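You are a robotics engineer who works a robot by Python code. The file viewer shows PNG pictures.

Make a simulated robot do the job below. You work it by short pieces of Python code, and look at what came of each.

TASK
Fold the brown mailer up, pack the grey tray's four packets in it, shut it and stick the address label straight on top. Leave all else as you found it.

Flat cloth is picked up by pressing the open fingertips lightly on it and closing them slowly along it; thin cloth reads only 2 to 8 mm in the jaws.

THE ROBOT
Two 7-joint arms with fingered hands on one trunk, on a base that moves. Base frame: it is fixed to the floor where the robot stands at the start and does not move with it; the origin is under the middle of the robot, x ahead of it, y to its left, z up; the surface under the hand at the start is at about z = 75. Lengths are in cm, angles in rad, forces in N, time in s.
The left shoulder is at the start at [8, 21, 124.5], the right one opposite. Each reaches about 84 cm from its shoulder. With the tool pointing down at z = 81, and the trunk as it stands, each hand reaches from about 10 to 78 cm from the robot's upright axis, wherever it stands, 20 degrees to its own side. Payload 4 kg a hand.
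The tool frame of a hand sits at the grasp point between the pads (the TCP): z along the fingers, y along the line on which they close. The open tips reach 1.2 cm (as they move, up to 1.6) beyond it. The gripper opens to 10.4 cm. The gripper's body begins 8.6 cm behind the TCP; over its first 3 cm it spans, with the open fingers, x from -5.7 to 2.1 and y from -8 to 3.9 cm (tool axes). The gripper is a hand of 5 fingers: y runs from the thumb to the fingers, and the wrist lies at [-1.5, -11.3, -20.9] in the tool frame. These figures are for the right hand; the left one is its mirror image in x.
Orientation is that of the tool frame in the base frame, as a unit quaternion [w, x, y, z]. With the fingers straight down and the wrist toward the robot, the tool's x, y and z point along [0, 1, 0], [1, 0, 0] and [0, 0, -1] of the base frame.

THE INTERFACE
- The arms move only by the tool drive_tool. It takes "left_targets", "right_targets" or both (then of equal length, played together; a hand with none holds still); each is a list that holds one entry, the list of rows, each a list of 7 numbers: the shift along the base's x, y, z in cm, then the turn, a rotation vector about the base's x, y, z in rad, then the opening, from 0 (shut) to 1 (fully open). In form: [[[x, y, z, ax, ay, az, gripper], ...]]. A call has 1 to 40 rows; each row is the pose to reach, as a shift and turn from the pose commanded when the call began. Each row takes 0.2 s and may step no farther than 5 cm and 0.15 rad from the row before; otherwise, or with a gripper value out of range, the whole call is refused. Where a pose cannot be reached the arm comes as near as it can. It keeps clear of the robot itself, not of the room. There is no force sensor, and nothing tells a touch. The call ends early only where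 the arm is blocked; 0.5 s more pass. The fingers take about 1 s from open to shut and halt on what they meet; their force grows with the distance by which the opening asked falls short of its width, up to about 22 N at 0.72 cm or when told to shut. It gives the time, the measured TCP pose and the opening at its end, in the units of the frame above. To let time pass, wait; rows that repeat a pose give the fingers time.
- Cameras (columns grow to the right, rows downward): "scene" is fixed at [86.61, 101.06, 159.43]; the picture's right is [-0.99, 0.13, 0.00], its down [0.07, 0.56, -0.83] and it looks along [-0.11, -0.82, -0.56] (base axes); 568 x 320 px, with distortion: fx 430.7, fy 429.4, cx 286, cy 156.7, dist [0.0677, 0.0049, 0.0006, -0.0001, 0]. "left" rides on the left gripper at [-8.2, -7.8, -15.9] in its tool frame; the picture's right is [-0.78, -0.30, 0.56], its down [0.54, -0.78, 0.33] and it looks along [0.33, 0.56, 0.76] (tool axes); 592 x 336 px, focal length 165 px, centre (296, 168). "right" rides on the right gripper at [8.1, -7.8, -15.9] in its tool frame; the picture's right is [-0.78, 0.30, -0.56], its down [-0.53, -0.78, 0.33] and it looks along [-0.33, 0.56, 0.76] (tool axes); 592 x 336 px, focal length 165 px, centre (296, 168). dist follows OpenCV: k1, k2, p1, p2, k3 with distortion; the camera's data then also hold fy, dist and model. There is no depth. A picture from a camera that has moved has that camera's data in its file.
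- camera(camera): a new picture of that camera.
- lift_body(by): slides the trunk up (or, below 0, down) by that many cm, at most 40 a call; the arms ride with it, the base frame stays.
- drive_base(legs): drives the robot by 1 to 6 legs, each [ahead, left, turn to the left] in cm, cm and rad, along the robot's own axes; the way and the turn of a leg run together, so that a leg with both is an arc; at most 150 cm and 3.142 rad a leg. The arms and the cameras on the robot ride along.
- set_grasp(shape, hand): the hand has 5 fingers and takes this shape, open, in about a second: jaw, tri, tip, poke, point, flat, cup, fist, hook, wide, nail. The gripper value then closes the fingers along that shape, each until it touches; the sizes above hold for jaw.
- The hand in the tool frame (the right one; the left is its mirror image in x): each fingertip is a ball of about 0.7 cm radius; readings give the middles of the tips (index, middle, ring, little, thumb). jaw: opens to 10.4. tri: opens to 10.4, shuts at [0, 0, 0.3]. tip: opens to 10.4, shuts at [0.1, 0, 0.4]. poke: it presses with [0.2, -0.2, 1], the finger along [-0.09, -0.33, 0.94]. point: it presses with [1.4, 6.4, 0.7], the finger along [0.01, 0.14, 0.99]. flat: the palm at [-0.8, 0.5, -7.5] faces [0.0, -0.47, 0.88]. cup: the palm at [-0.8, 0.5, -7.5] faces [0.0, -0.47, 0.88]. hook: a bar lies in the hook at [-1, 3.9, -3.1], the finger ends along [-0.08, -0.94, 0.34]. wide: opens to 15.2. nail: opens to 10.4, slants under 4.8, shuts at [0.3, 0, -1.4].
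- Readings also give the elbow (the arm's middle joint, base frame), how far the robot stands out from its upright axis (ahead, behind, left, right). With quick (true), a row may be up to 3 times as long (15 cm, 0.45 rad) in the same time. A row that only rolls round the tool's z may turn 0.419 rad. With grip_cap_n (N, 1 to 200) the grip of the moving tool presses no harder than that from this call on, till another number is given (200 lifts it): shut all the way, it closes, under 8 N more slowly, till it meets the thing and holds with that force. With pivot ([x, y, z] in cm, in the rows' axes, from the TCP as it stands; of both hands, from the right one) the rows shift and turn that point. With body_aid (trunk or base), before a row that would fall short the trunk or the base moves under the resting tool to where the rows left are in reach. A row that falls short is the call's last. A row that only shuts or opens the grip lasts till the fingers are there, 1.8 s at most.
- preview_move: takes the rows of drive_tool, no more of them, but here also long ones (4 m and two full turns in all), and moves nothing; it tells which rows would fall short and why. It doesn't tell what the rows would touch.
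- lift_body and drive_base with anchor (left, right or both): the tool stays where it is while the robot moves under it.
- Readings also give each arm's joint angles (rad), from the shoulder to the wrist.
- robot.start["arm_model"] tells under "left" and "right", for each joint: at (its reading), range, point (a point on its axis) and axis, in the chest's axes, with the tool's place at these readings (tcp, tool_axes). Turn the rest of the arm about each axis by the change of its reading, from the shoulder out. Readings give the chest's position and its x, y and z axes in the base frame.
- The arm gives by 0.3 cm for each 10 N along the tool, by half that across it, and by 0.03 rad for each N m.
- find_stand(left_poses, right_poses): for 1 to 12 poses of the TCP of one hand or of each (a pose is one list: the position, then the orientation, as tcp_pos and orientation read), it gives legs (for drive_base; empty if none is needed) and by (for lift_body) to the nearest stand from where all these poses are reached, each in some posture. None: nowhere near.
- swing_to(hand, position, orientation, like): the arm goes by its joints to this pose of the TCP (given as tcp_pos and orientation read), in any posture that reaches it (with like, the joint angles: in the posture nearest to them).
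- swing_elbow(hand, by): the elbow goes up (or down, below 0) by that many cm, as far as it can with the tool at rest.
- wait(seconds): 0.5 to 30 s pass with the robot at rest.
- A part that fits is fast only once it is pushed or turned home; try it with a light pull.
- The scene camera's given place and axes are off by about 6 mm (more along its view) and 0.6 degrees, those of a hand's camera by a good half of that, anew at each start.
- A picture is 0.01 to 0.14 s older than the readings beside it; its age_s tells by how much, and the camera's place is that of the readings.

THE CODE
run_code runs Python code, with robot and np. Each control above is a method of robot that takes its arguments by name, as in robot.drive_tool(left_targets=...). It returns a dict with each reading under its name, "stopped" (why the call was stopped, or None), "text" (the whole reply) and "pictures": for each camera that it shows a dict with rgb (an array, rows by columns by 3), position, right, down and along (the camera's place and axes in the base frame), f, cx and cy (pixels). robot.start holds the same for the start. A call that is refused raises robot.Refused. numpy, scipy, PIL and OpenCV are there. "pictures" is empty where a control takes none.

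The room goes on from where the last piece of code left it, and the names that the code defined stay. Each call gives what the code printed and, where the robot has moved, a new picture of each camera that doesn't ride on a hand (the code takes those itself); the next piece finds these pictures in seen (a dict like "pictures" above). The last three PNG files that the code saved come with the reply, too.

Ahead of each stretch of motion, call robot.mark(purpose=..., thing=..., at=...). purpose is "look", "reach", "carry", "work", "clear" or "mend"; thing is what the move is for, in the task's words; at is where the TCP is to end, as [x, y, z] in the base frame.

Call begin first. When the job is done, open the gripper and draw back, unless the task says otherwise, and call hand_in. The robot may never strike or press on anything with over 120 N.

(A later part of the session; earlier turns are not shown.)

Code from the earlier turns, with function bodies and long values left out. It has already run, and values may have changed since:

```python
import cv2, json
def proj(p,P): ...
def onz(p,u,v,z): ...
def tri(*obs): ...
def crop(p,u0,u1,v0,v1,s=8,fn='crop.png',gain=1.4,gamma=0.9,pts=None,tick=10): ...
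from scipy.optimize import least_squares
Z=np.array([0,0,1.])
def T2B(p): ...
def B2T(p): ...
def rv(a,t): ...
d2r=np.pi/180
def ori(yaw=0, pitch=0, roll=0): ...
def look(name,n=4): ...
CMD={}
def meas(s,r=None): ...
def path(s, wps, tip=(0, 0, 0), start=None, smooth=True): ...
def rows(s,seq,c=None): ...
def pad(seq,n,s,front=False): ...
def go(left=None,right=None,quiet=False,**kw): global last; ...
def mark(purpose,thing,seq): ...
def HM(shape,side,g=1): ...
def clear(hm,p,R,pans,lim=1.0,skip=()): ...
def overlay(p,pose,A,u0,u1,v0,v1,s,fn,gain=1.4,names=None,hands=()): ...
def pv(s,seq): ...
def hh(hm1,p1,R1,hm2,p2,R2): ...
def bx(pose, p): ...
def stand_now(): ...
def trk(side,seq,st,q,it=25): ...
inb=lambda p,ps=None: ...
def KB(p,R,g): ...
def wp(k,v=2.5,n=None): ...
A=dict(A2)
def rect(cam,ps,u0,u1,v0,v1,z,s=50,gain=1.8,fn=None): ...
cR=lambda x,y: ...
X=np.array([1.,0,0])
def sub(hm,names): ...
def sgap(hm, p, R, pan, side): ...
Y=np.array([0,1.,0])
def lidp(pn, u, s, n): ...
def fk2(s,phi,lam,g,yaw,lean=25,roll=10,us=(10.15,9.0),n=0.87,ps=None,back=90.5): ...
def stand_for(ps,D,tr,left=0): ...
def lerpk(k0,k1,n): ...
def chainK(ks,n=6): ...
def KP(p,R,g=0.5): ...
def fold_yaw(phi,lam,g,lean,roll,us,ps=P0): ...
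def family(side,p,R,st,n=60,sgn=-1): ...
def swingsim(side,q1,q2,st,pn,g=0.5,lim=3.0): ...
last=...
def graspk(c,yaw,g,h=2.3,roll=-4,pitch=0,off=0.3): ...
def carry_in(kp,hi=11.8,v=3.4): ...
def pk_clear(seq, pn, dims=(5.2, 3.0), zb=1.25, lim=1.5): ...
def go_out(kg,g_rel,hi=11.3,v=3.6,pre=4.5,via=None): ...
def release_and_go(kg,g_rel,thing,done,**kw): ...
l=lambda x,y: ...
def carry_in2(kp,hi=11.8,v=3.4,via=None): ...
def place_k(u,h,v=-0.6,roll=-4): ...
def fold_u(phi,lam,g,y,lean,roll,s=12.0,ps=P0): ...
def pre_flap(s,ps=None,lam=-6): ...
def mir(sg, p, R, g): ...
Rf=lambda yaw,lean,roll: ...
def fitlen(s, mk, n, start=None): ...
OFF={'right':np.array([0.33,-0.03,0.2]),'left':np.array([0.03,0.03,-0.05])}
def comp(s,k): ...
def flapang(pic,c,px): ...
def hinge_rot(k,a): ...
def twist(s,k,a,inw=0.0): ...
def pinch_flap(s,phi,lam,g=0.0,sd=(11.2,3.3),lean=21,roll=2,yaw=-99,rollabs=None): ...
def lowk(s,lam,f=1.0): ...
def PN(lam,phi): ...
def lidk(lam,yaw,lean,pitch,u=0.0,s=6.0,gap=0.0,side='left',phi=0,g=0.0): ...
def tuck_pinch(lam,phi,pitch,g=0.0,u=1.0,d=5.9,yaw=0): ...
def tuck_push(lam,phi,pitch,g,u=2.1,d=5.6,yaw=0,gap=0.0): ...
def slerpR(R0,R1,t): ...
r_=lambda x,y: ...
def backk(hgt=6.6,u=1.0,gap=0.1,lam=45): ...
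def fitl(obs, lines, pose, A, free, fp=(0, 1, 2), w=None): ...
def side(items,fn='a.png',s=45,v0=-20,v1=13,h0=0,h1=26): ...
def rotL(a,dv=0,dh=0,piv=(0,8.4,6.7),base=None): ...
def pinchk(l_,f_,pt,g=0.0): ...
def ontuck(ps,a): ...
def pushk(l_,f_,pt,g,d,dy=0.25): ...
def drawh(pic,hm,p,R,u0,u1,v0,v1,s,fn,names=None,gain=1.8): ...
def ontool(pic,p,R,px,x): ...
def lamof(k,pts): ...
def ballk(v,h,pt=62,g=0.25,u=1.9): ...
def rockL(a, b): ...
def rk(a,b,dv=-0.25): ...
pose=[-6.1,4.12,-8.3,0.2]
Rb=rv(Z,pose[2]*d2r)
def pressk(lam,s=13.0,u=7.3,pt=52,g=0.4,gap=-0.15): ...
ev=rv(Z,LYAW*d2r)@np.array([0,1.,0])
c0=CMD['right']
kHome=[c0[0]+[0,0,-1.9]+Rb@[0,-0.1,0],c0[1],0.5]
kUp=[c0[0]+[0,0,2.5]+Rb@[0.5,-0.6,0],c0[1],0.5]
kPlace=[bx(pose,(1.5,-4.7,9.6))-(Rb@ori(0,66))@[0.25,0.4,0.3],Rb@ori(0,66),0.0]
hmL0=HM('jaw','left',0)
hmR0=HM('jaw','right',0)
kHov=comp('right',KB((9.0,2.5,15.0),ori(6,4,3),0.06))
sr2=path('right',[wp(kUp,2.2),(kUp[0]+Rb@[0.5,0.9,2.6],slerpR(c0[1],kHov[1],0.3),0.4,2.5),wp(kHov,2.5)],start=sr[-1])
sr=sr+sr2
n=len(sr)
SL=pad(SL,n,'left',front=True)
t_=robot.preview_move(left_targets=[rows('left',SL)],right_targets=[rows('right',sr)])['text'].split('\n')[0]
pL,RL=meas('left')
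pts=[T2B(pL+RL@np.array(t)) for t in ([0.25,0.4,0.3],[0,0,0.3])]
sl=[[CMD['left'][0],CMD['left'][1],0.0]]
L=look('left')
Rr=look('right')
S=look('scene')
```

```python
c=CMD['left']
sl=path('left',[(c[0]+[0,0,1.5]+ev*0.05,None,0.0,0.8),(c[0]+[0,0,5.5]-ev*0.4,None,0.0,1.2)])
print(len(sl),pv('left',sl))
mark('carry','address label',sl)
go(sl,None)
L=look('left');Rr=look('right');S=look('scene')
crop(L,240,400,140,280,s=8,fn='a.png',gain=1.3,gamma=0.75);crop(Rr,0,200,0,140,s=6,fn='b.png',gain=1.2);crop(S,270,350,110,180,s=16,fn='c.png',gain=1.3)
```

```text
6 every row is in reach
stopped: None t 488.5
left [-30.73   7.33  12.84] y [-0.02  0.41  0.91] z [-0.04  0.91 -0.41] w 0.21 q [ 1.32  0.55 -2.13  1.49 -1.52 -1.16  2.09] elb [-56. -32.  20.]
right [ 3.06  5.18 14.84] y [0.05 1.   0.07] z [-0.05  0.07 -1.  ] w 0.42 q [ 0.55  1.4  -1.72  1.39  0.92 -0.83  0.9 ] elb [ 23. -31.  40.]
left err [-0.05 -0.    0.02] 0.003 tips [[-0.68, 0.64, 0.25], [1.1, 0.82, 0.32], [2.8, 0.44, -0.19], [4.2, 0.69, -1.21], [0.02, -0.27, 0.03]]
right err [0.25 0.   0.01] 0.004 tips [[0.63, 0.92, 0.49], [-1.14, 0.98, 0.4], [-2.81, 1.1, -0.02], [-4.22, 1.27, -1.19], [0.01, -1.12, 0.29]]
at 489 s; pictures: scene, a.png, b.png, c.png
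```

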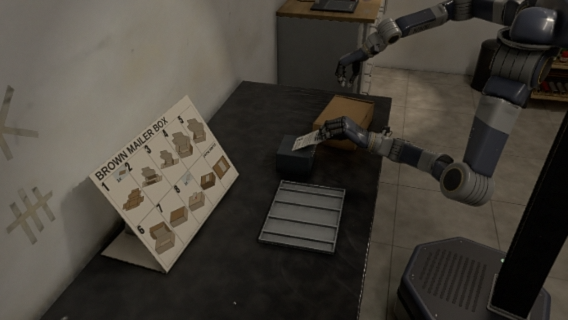

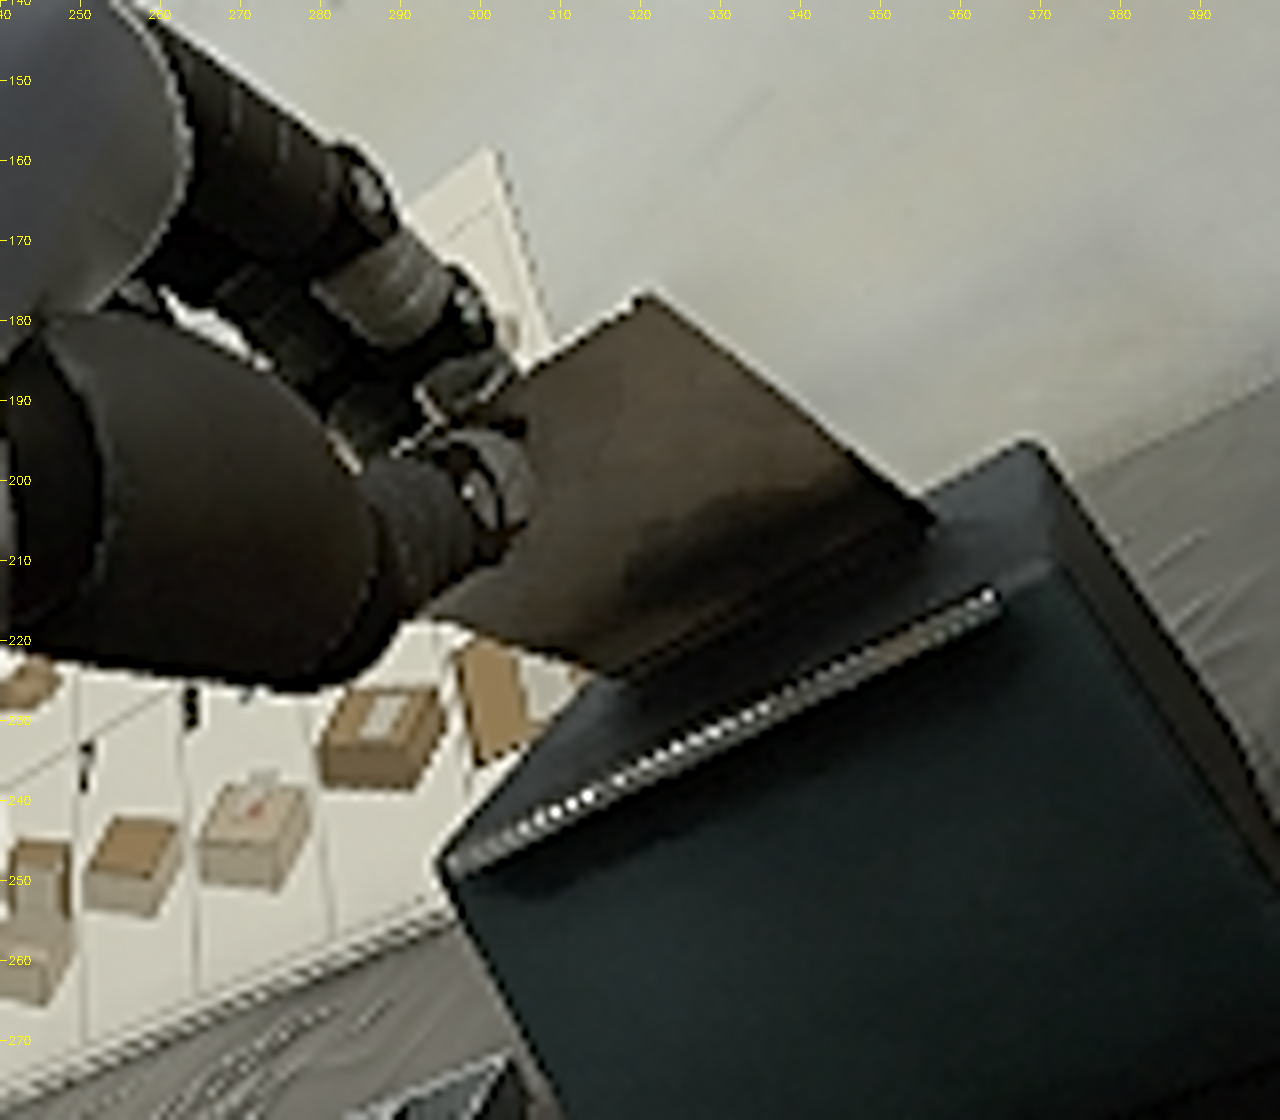

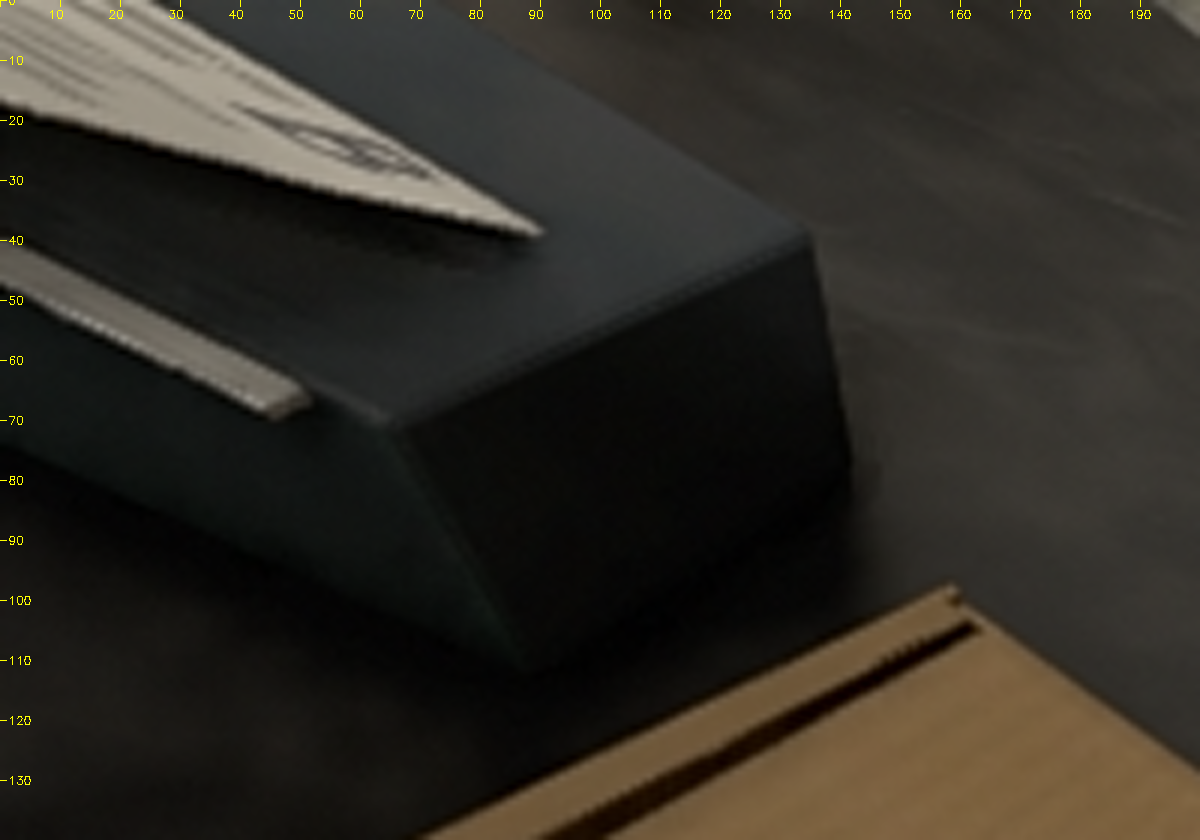

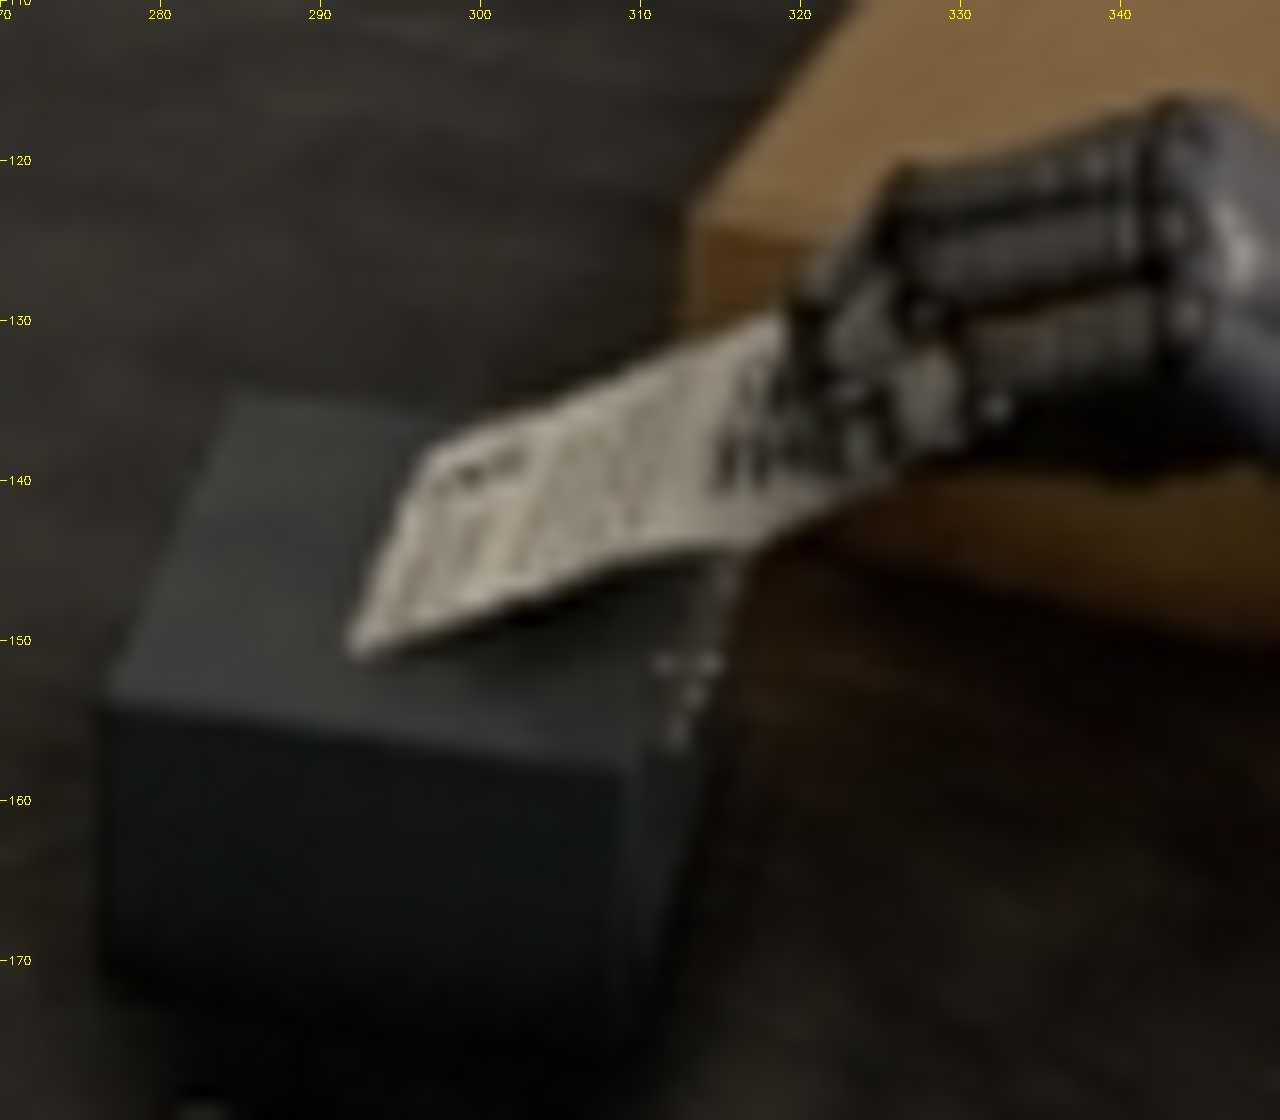

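```python
pL,RL=meas('left');C={}
for nm,ob in (('FR',[(L,357,205),(S,296.5,138),(Rr,91,39)]),('FR2',[(L,357,205),(S,296.5,138)]),('FL',[(L,317.5,225.5),(S,291.5,151.3)])):
    X_,r=tri(*ob);C[nm]=B2T(X_);print(nm,C[nm].round(2),'tool',(RL.T@(C[nm]-pL)).round(2),r)
def labpts(x,W=7.8,Ln=11.8):
    # label frame: origin at the middle of its near edge; in the tool frame
    Rl=rv(X,x[3]*d2r)@rv(Y,x[4]*d2r)@rv(Z,x[5]*d2r)
    return {n:x[:3]+Rl@np.array(q) for n,q in dict(NR=(-W/2,0,0),NL=(W/2,0,0),FR=(-W/2,0,Ln),FL=(W/2,0,Ln)).items()}
def fitlab(ob,x0,p,R,ln=()):
    def rs(x):
        P=labpts(x);r=[proj(c,T2B(p+R@P[n]))-np.array(px) for c,n,px in ob]
        for c,n1_,n2_,px in ln:
            a1=proj(c,T2B(p+R@P[n1_]));a2=proj(c,T2B(p+R@P[n2_]));e=(a2-a1)/np.linalg.norm(a2-a1);d=np.array(px)-a1;r.append([e[0]*d[1]-e[1]*d[0]])
        return np.concatenate(r)
    s=least_squares(rs,x0);print(s.x.round(2),s.fun.round(1));return s.x
xl=fitlab([(L,'FR',(357,205)),(S,'FR',(296.5,138)),(L,'FL',(317.5,225.5)),(S,'FL',(291.5,151.3)),(L,'NR',(320.5,176.5))],np.array([0.25,0.2,-0.9,3,0,0.]),pL,RL,[(L,'FL','NL',(296,217.5)),(S,'FR','NR',(317,130.2)),(S,'FL','NL',(322,141))])
for n,q_ in labpts(xl).items(): print(n,(pL+RL@q_).round(2))
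```

```text
FR [-27.41  16.82   7.65] tool [-3.72 -0.92 10.64] [array([0.8, 0.6]), array([ 0. , -0.1]), array([-0.8, -1.2])]
FR2 [-27.5   16.83   7.73] tool [-3.64 -0.84 10.62] [array([0. , 0.4]), array([-0. , -0.2])]
FL [-35.15  16.62   7.59] tool [ 4.02 -0.93 10.79] [array([-0.1,  1.3]), array([-0.2, -0.6])]
[ 0.24  0.41 -1.03  5.79 -0.58  0.41] [ 0.7 -0.2 -0.1 -0.5 -0.6  0.2 -0.3 -1.1  0.   0.1  1.4  0.3  1.7]
NR [-27.04   6.67  13.63]
NL [-34.84   6.43  13.65]
FR [-27.36  16.89   7.75]
FL [-35.16  16.66   7.77]
at 489 s; pictures: none, as the robot has not moved
```

```python
def edgepts(pic,P0,P1,n=24,half=6,sign=1):
    # sub-pixel edge points near the projected line P0-P1 (table frame)
    g=pic['rgb'].astype(np.float32);g=g[...,0]*0.6+g[...,1]*0.4;out=[]
    a,b=proj(pic,T2B(P0)),proj(pic,T2B(P1));e=(b-a)/np.linalg.norm(b-a);nn=np.array([-e[1],e[0]])
    for t in np.linspace(0,1,n):
        c=proj(pic,T2B(P0+(P1-P0)*t));s=np.arange(-half,half+.01,0.25);Q=c+s[:,None]*nn-0.5
        if Q.min()<1 or Q[:,0].max()>g.shape[1]-2 or Q[:,1].max()>g.shape[0]-2: continue
        v=np.mean([cv2.remap(g,(Q[:,0]+k*e[0]).astype(np.float32)[None],(Q[:,1]+k*e[1]).astype(np.float32)[None],cv2.INTER_LINEAR)[0] for k in(-1,0,1)],0)
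        d=np.convolve(np.gradient(v),np.ones(5)/5,'same')*sign;i=d[2:-2].argmax()+2;w=np.clip(d[max(i-4,0):i+5],0,None);out.append(c+nn*(w@s[max(i-4,0):i+5]/max(w.sum(),1e-6)))
    return np.array(out)
def linedir(pic,pts,h):
    P=np.array([B2T(onz(pic,u,v,75+h))[:2] for u,v in pts]);m=P.mean(0);u_,s_,vt=np.linalg.svd(P-m);d=vt[0];r=(P-m)@[-d[1],d[0]]
    ok=np.abs(r)<max(2*r.std(),0.02);m=P[ok].mean(0);d=np.linalg.svd(P[ok]-m)[2][0];return m,d,r[ok].std()
def boxedges(pic,which,half=6):
    E={'back':((-10,7.6),(7,7.6)),'left':((-12.25,-6),(-12.25,7)),'right':((12.25,3),(12.25,-7)),'front':((10,-7.8),(-10,-7.8))};o={}
    for k in which:
        a,b=E[k];pts=edgepts(pic,bx(pose,(*a,8.05)),bx(pose,(*b,8.05)),half=half,sign=1)
        if len(pts)>4:
            m,d,sd=linedir(pic,pts,8.05);an=(np.degrees(np.arctan2(d[1],d[0]))+45)%90-45;o[k]=(inb(np.array([*m,8]))[:2].round(2),round(an,2),round(sd,3),len(pts))
    return o
print(boxedges(Rr,['back','left','right','front']))
print(boxedges(S,['back','right'],3))
rect(Rr,pose,-14,14,-10,10,8.05,s=45,gain=1.4,fn='a.png');rect(S,pose,-14,14,-10,10,8.05,s=45,gain=1.5,fn='b.png');
```

```text
{'back': (array([-1.56,  7.43]), np.float64(-8.92), np.float64(0.008), 24), 'left': (array([-12.31,   0.53]), np.float64(-8.74), np.float64(0.006), 24), 'right': (array([12.11, -2.01]), np.float64(-8.79), np.float64(0.008), 24), 'front': (array([ 0.04, -7.96]), np.float64(-8.54), np.float64(0.088), 24)}
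{'back': (array([-1.76,  7.27]), np.float64(-9.07), np.float64(0.019), 24), 'right': (array([11.56, -1.94]), np.float64(4.35), np.float64(0.557), 24)}
at 489 s; pictures: a.png, b.png
```

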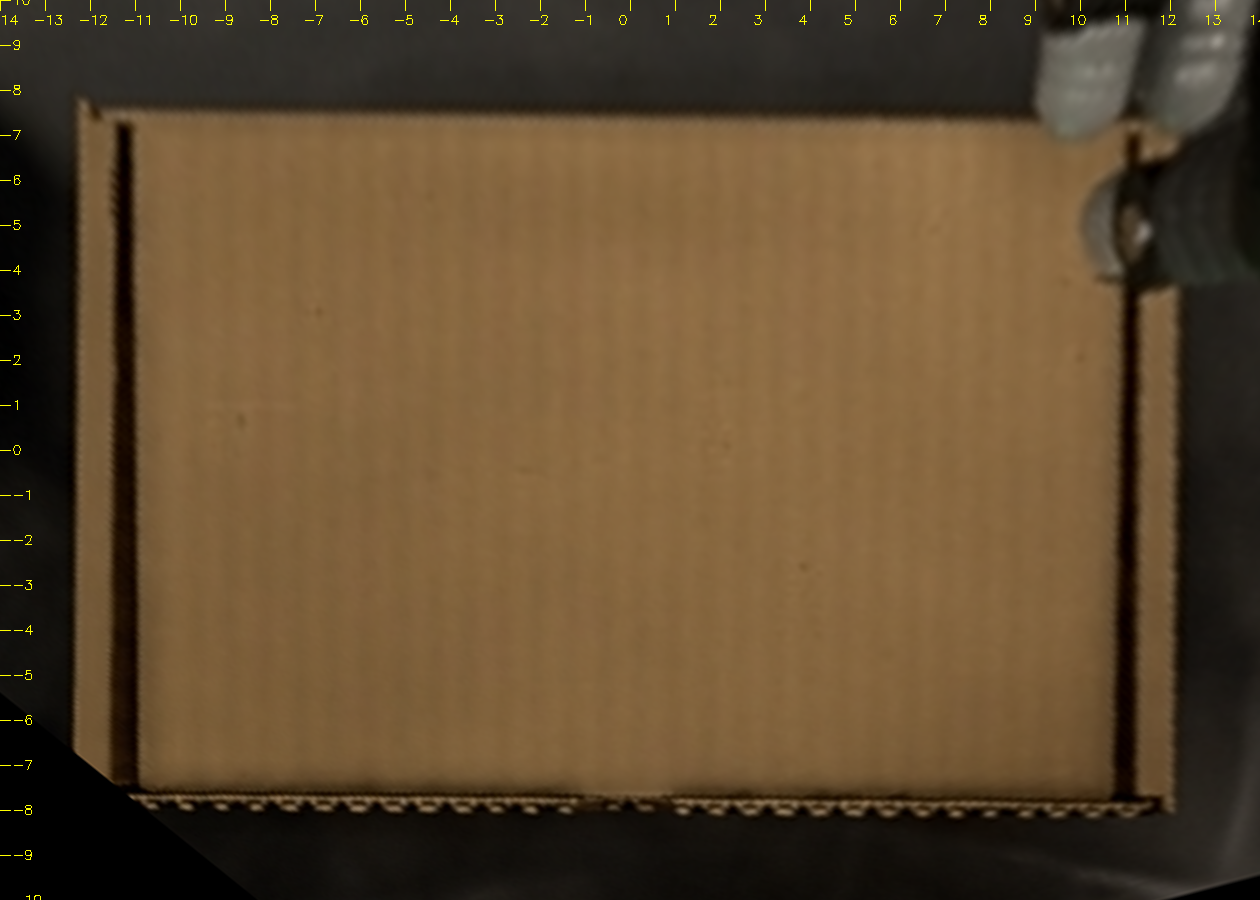

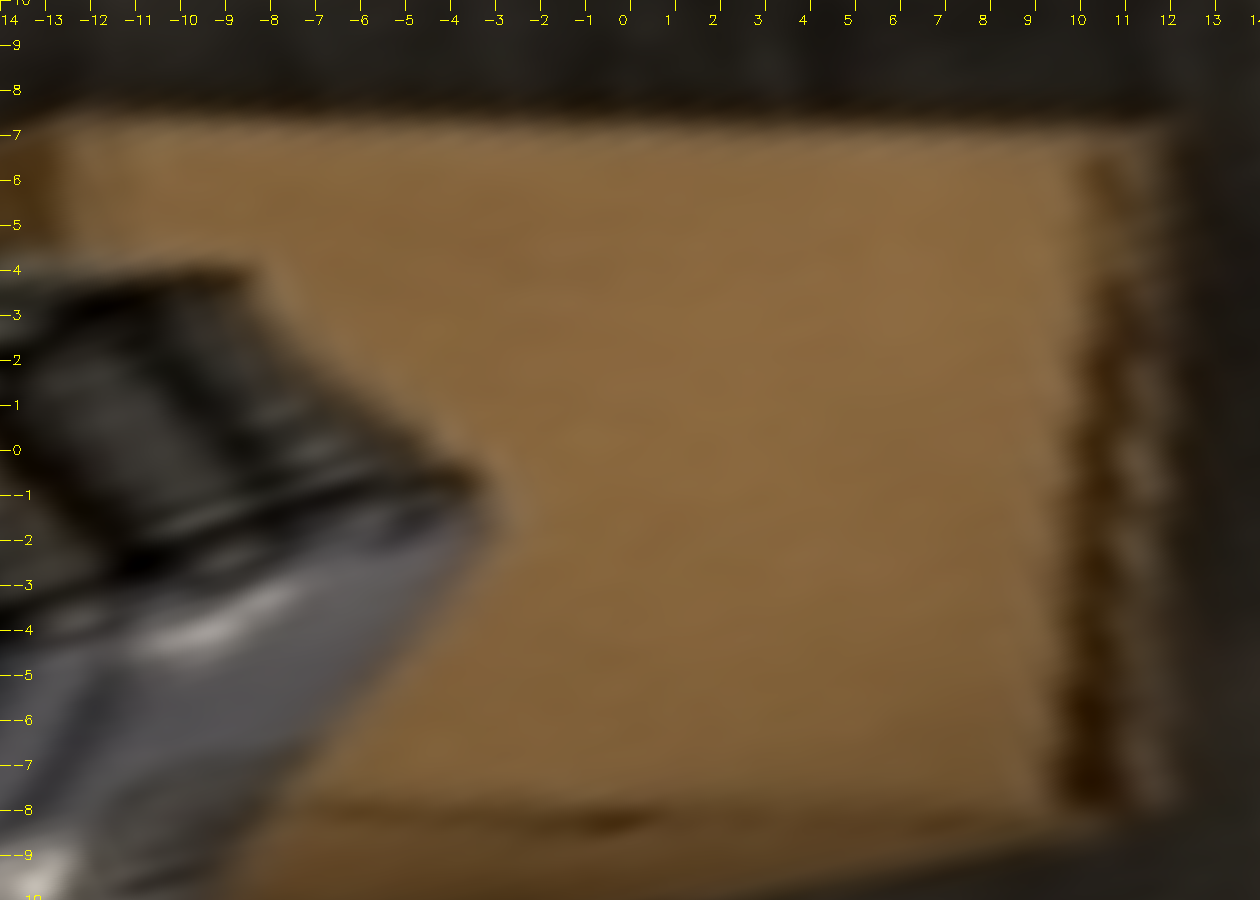

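```python
pose=[-6.23,3.94,-8.85,0];Rb=rv(Z,pose[2]*d2r)
OFF['left']=pL-CMD['left'][0]
P_=labpts(xl);far=(P_['FR']+P_['FL'])/2
Rpl=ori(-8.2,66)
kHv=[bx(pose,(0.8,5.9,9.3))-Rpl@far,Rpl,0.0]
c=CMD['left']
sl=path('left',[(c[0]+[1.0,-0.4,2.2],None,0.0,1.6),(c[0]+[6,-2.0,3.4],slerpR(c[1],Rpl,0.2),0.0,2.8),(kHv[0]+[-5,1.2,1.4],slerpR(c[1],Rpl,0.85),0.0,3.0),wp(comp('left',kHv),2.0)])
pR,RR_=meas('right')
for i,k in enumerate(sl): print(i,k[0].round(1),'far h %.1f'%(k[0]+k[1]@far)[2],clear(hmL0,k[0],k[1],PN(90,90),3.0),hh(hmL0,k[0],k[1],hmR0,pR,RR_))
t_=pv('left',sl);print(t_,trk('left',sl+[[kPlace[0],Rpl,0]],stand_now(),np.array(last['left_joint angles'])))
if t_.startswith('every'):
    mark('carry','address label',sl)
    go(sl,None)
    L=look('left');Rr=look('right');S=look('scene')
    crop(L,200,500,100,336,s=4,fn='a.png',gain=1.3,gamma=0.75);crop(Rr,0,320,60,336,s=4,fn='b.png',gain=1.2);crop(S,300,400,70,160,s=12,fn='c.png',gain=1.3)
```

```text
0 [-30.2   7.1  14.4] far h 9.4 [] cam/cam 20.5
1 [-28.9   6.7  15.4] far h 10.4 [] cam/cam 19.3
2 [-26.1   5.8  16.1] far h 11.1 [] cam/cam 17.7
3 [-23.2   4.9  16.2] far h 11.1 [] palm/cam 16.6
4 [-20.2   4.   16.2] far h 11.1 [] palm/cam 14.1
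5 [-17.1   3.1  16.1] far h 11.0 [] palm/cam 11.8
6 [-14.1   2.3  16. ] far h 10.9 [] palm/cam 9.8
7 [-11.5   1.6  15.8] far h 10.8 [] palm/cam 8.4
8 [-9.3  1.1 15.6] far h 10.5 [] palm/cam 7.7
9 [-7.4  0.6 15. ] far h 9.9 [] palm/cam 7.7
10 [-5.7  0.3 14.3] far h 9.3 [] index/thumb 6.7
every row is in reach (np.float64(0.0), np.float64(0.45), 24, array([-0.16053518,  0.34494355, -1.08356813,  1.0211841 , -1.58670657,
       -1.33975434,  2.01373746]))
stopped: None t 491.2
left [-5.57  0.08 14.24] y [0.06 0.41 0.91] z [ 0.13  0.9  -0.41] w 0.11 q [ 0.07  0.4  -1.32  1.24 -1.46 -1.33  1.85] elb [-40. -27.  17.]
right [ 3.09  5.31 15.03] y [0.05 1.   0.07] z [-0.05  0.07 -1.  ] w 0.42 q [ 0.55  1.41 -1.72  1.39  0.92 -0.83  0.9 ] elb [ 23. -31.  40.]
left err [ 0.14 -0.17 -0.1 ] 0.005 tips [[-0.73, 0.69, 0.32], [1.07, 0.66, 0.25], [2.8, 0.44, -0.19], [4.2, 0.69, -1.21], [0.07, -0.41, 0.18]]
right err [0.27 0.13 0.2 ] 0.004 tips [[0.63, 0.92, 0.49], [-1.14, 0.98, 0.4], [-2.81, 1.1, -0.02], [-4.22, 1.27, -1.19], [0.01, -1.12, 0.29]]
at 491 s; pictures: scene, a.png, b.png, c.png
```

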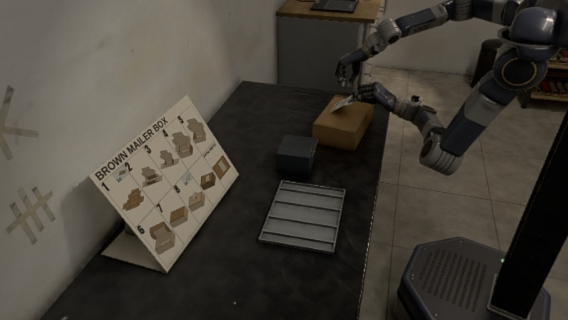

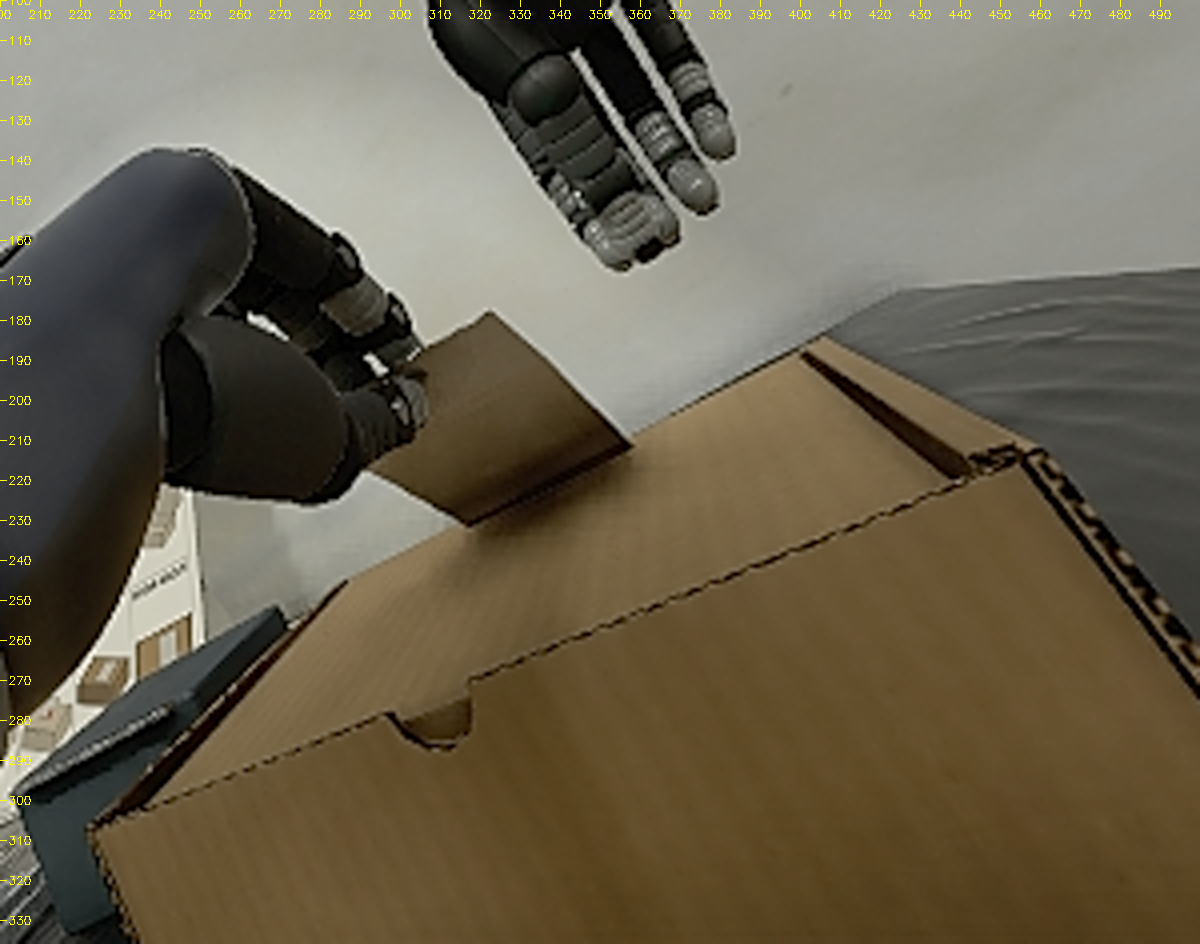

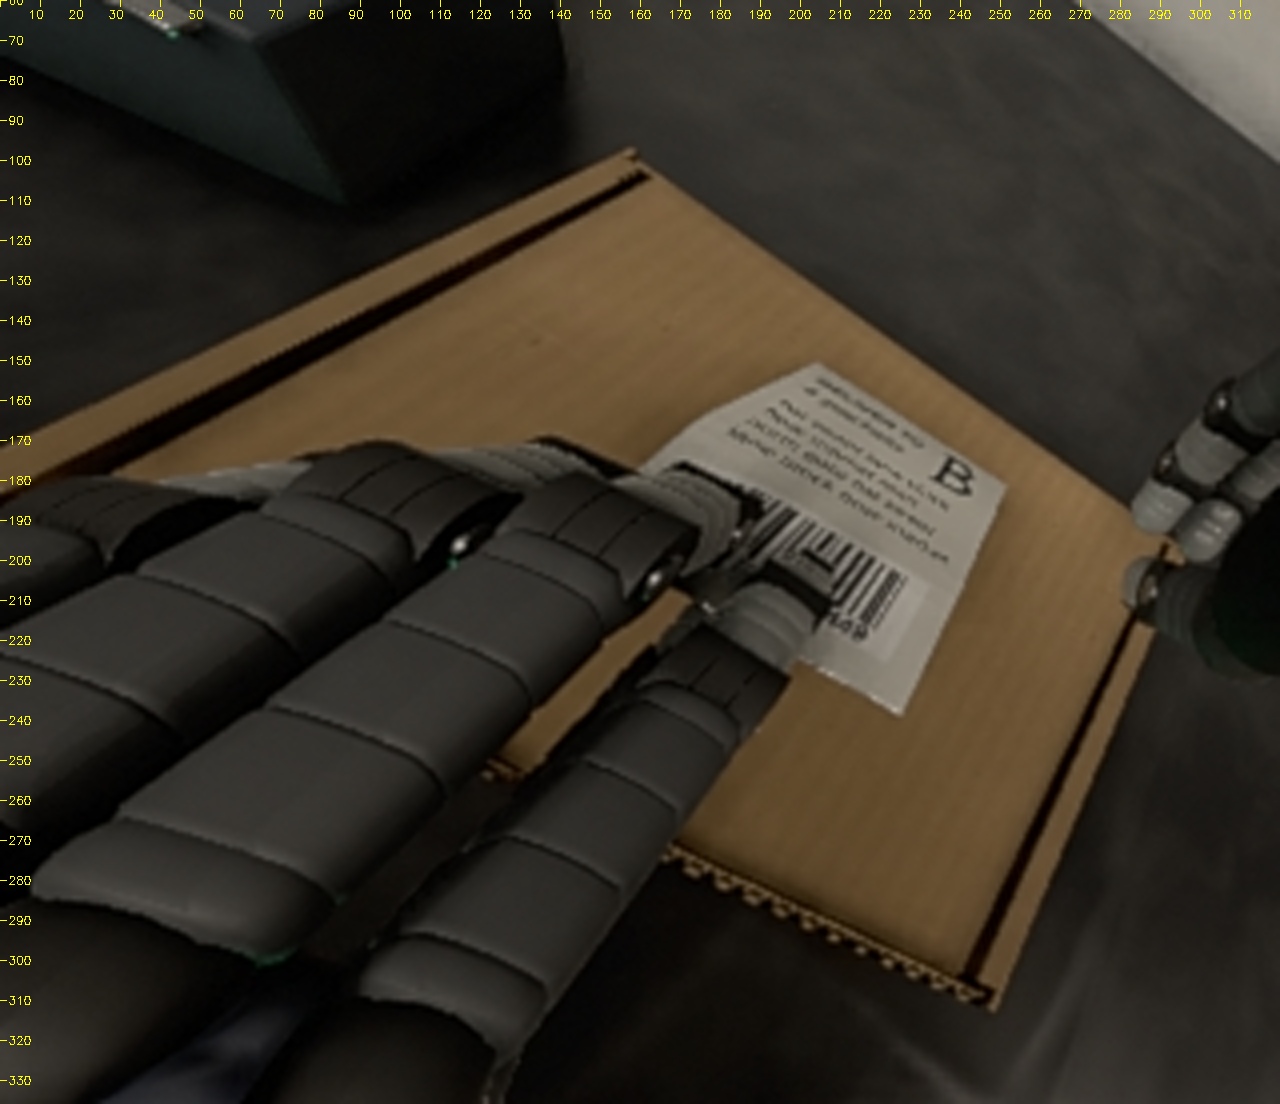

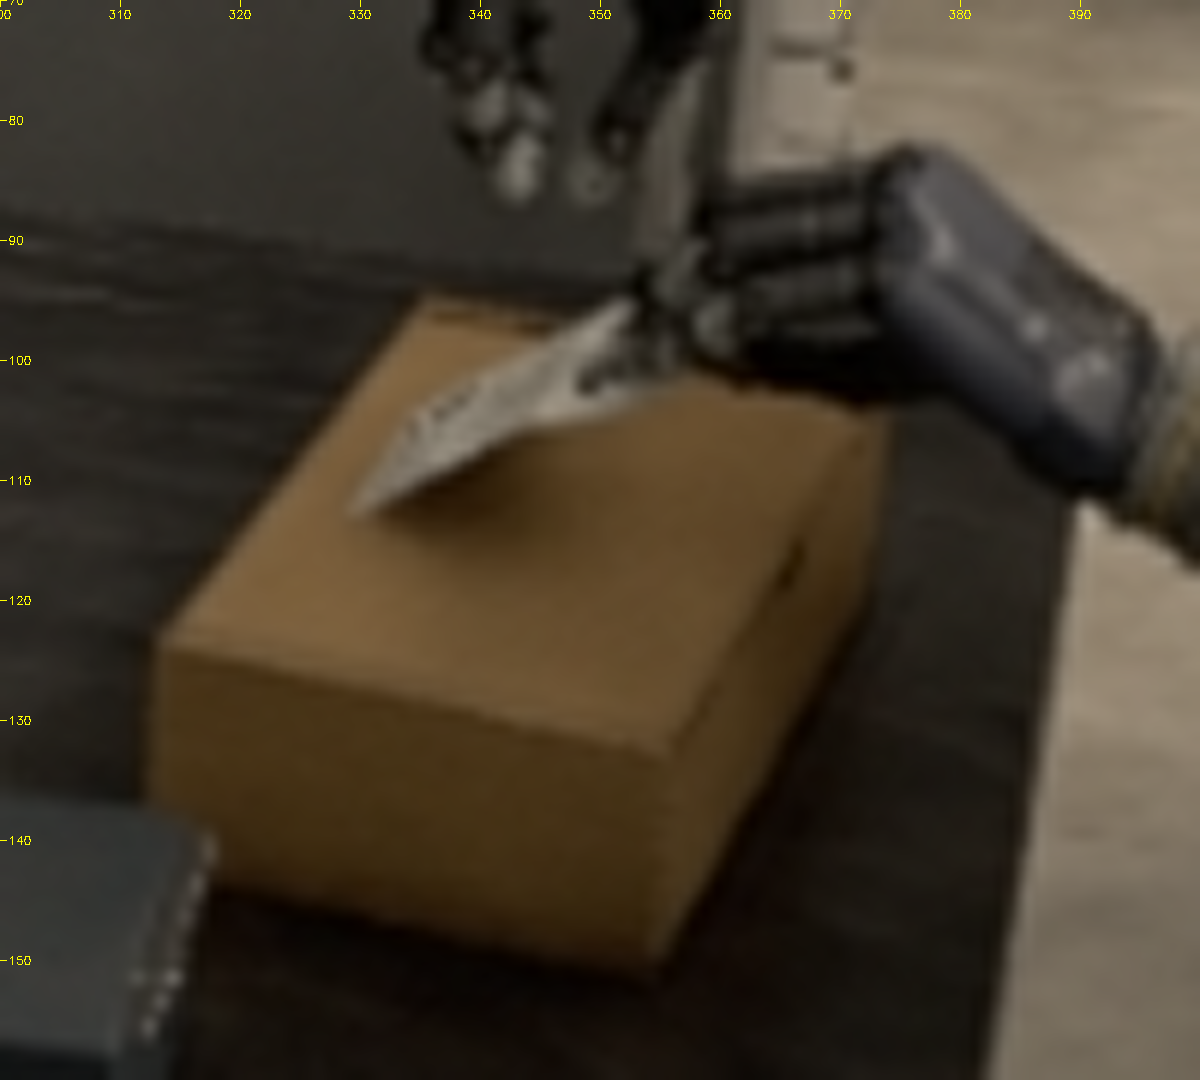

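```python
pL,RL=meas('left');C={}
for nm,ob in (('FR',[(L,358.5,211.5),(Rr,251.7,181.7)]),('FL',[(L,317.3,231.5),(Rr,204.5,150.3)]),('FL3',[(L,317.3,231.5),(Rr,204.5,150.3),(S,329,113.3)]),('NR',[(L,322.5,177.7),(Rr,225.3,239)]),('box near R',[(L,460,211.7),(Rr,249,312.3)]),('box far R',[(L,406,184.5),(S,335.3,94.3)])):
    X_,r=tri(*ob);C[nm]=inb(B2T(X_));print(nm,C[nm].round(2),r)
print(boxedges(Rr,['back','right']))
d=C['FR']-C['FL'];print('far edge',np.degrees(np.arctan2(d[1],d[0])).round(2),np.linalg.norm(d).round(2));d=C['FR']-C['NR'];print('right edge',np.degrees(np.arctan2(-d[0],d[1])).round(2),np.linalg.norm(d).round(2))
print('pinch',inb(pL+RL@[0.24,0.2,0.25]).round(2))
crop(L,280,380,165,250,s=13,fn='a.png',gain=1.8,gamma=0.7);crop(Rr,150,270,135,250,s=10,fn='b.png',gain=1.4)
```

```text
FR [4.43 5.13 8.38] [array([ 0.3, -0.3]), array([-0.4, -0.1])]
FL [-3.13  4.97  8.47] [array([ 0.3, -0.2]), array([-0.5, -0.1])]
FL3 [-3.24  5.03  8.24] [array([0.6, 1.2]), array([-1.1, -0. ]), array([-0.2, -0.7])]
NR [ 4.84 -4.01 14.92] [array([ 0.5, -0.5]), array([-0.9, -0.2])]
box near R [12.16 -7.78  8.22] [array([-0.,  0.]), array([ 0., -0.])]
box far R [12.02  7.66  8.17] [array([0.1, 0.8]), array([ 0. , -0.3])]
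{'back': (array([-1.13,  7.6 ]), np.float64(-8.9), np.float64(0.003), 24), 'right': (array([12.22, -2.16]), np.float64(-8.82), np.float64(0.004), 24)}
far edge 1.25 7.56
right edge 2.57 11.25
pinch [ 1.   -3.4  14.32]
at 491 s; pictures: a.png, b.png
```

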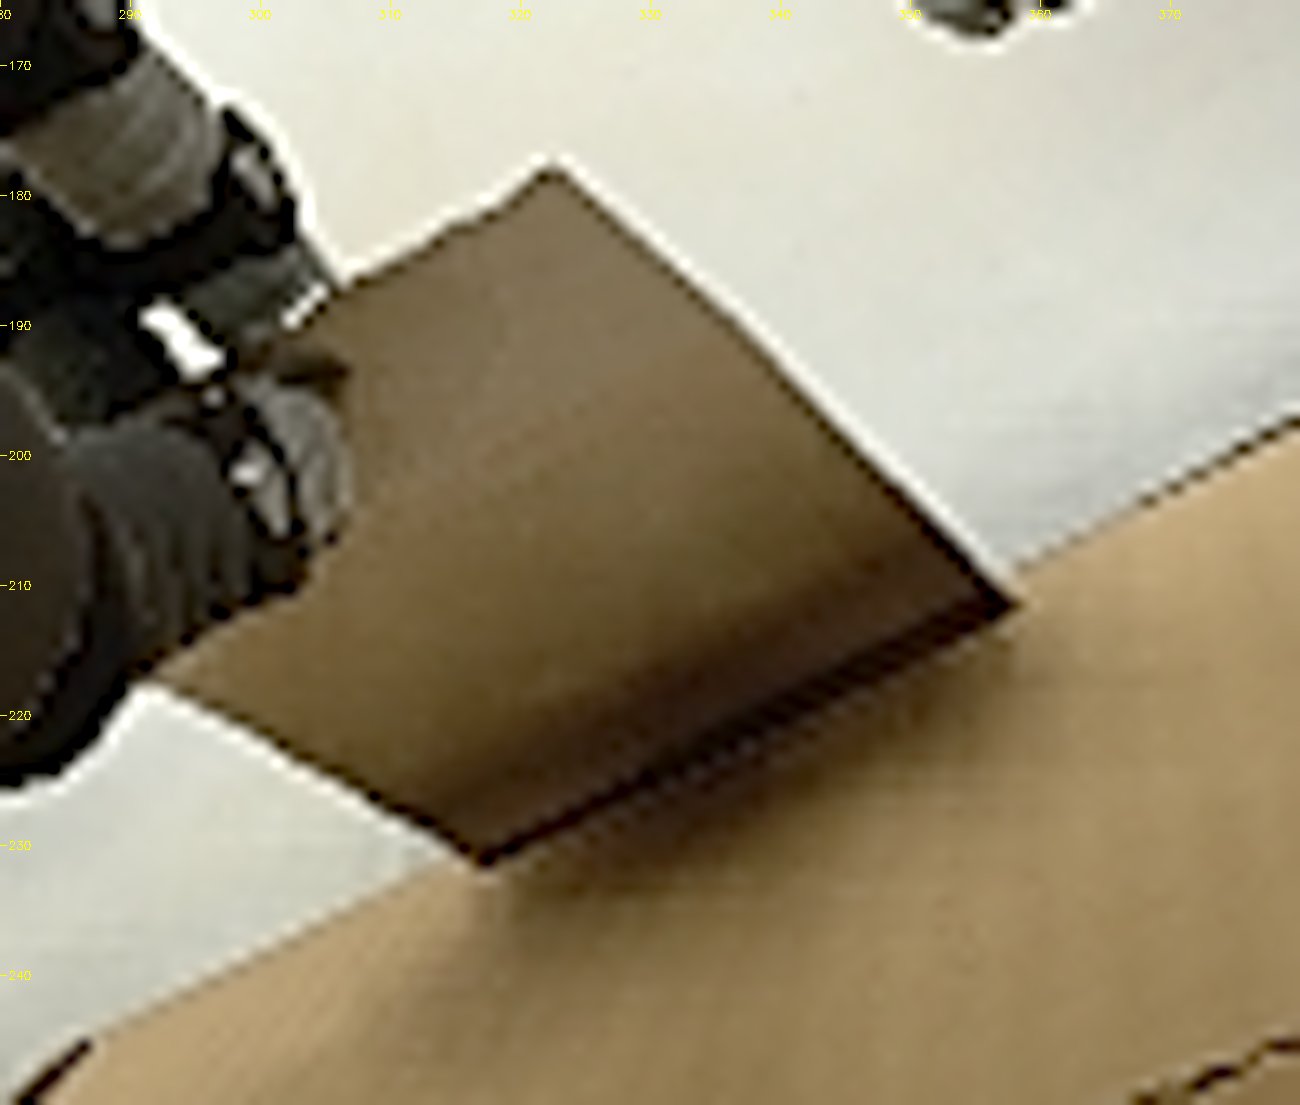

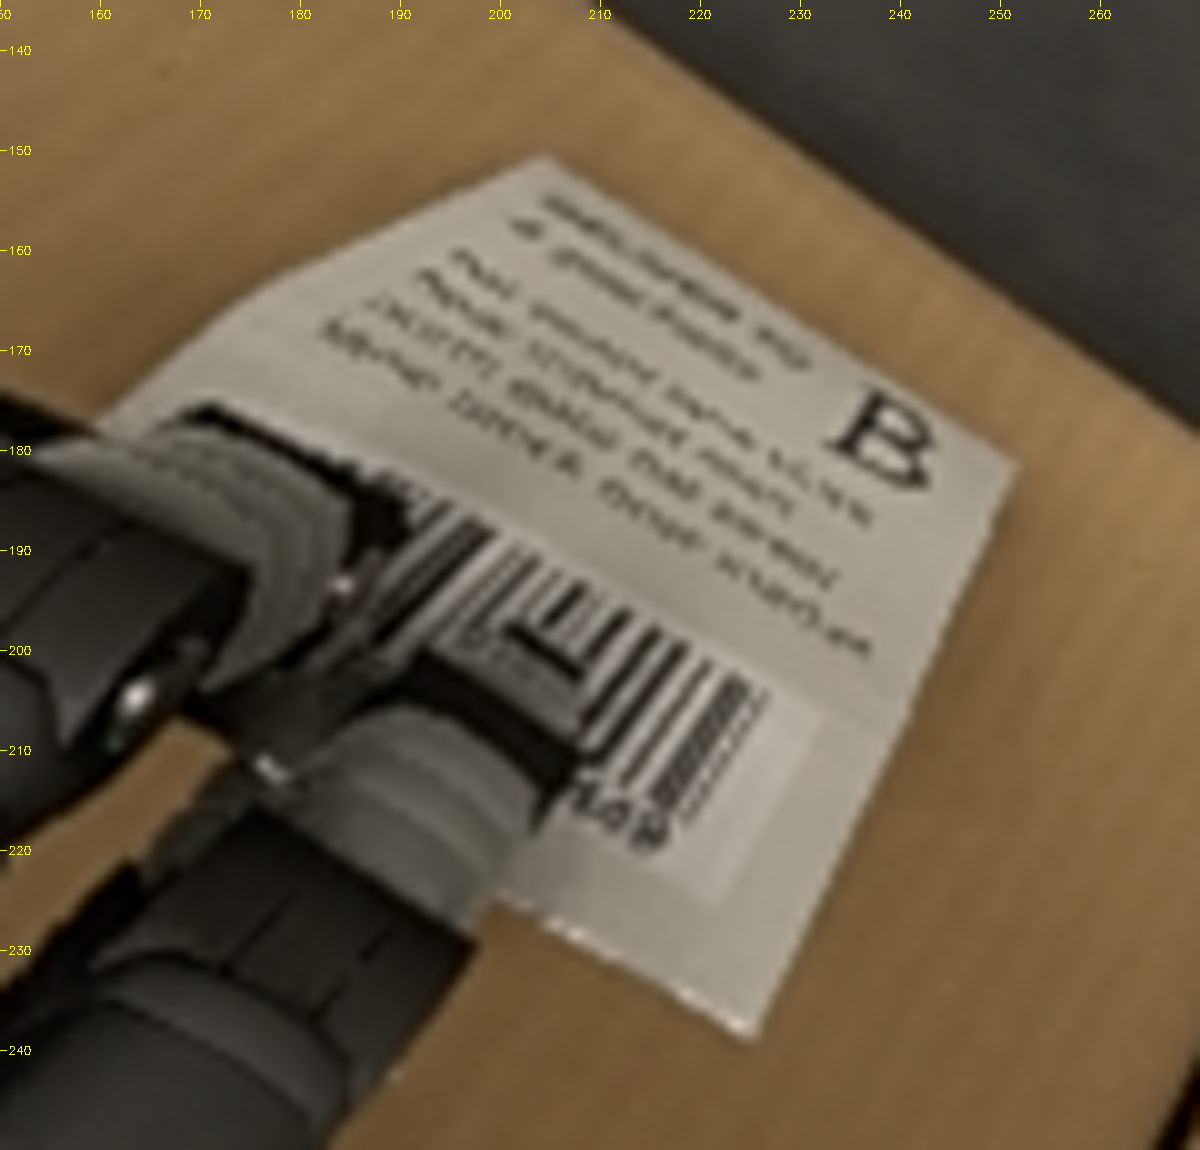

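```python
OFF['left']=pL-CMD['left'][0]
pc=np.array([0.24,0.2,0.25]);Rpl=rv(Z,-1.8*d2r)@CMD['left'][1]
def layk(v,H,u=0.95,g=0.0,R=None):
    R=Rpl if R is None else R
    return comp('left',[bx(pose,(u,v,7.9+H))-R@pc,R,g])
sl=path('left',[wp(layk(-2.75,6.3),0.5,1.5),wp(layk(-2.8,5.7),0.6),wp(layk(-3.6,4.5),1.0),wp(layk(-4.1,3.1),1.0),wp(layk(-4.3,2.2),0.8)])
t_=pv('left',sl);print(len(sl),t_,clear(hmL0,sl[-1][0]+OFF['left'],sl[-1][1],PN(90,90),2.0))
if t_.startswith('every'):
    mark('carry','address label',sl)
    go(sl,None)
    L=look('left');Rr=look('right');S=look('scene')
    crop(L,240,400,140,260,s=9,fn='a.png',gain=1.5,gamma=0.75);rect(Rr,pose,-13,13,-9,9,7.95,s=50,gain=1.4,fn='b.png');crop(S,300,400,70,160,s=12,fn='c.png',gain=1.3)
```

```text
7 every row is in reach ['front-thumb 0.8', 'lid-thumb 0.5', 'tuck-thumb 0.7']
stopped: None t 493.0
left [-5.89 -0.78 10.11] y [0.07 0.4  0.91] z [ 0.16  0.9  -0.41] w 0.07 q [ 0.06  0.38 -1.35  1.12 -1.52 -1.34  1.99] elb [-40. -28.  17.]
right [ 3.06  5.29 15.04] y [0.05 1.   0.07] z [-0.05  0.07 -1.  ] w 0.42 q [ 0.55  1.41 -1.72  1.39  0.92 -0.83  0.9 ] elb [ 23. -31.  40.]
left err [ 0.02 -0.15 -0.01] 0.003 tips [[-0.73, 0.69, 0.32], [1.07, 0.66, 0.25], [2.8, 0.44, -0.19], [4.2, 0.69, -1.21], [0.07, -0.41, 0.18]]
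right err [0.24 0.12 0.21] 0.004 tips [[0.63, 0.92, 0.49], [-1.14, 0.98, 0.4], [-2.81, 1.1, -0.02], [-4.22, 1.27, -1.19], [0.01, -1.12, 0.29]]
at 493 s; pictures: scene, a.png, b.png, c.png
```

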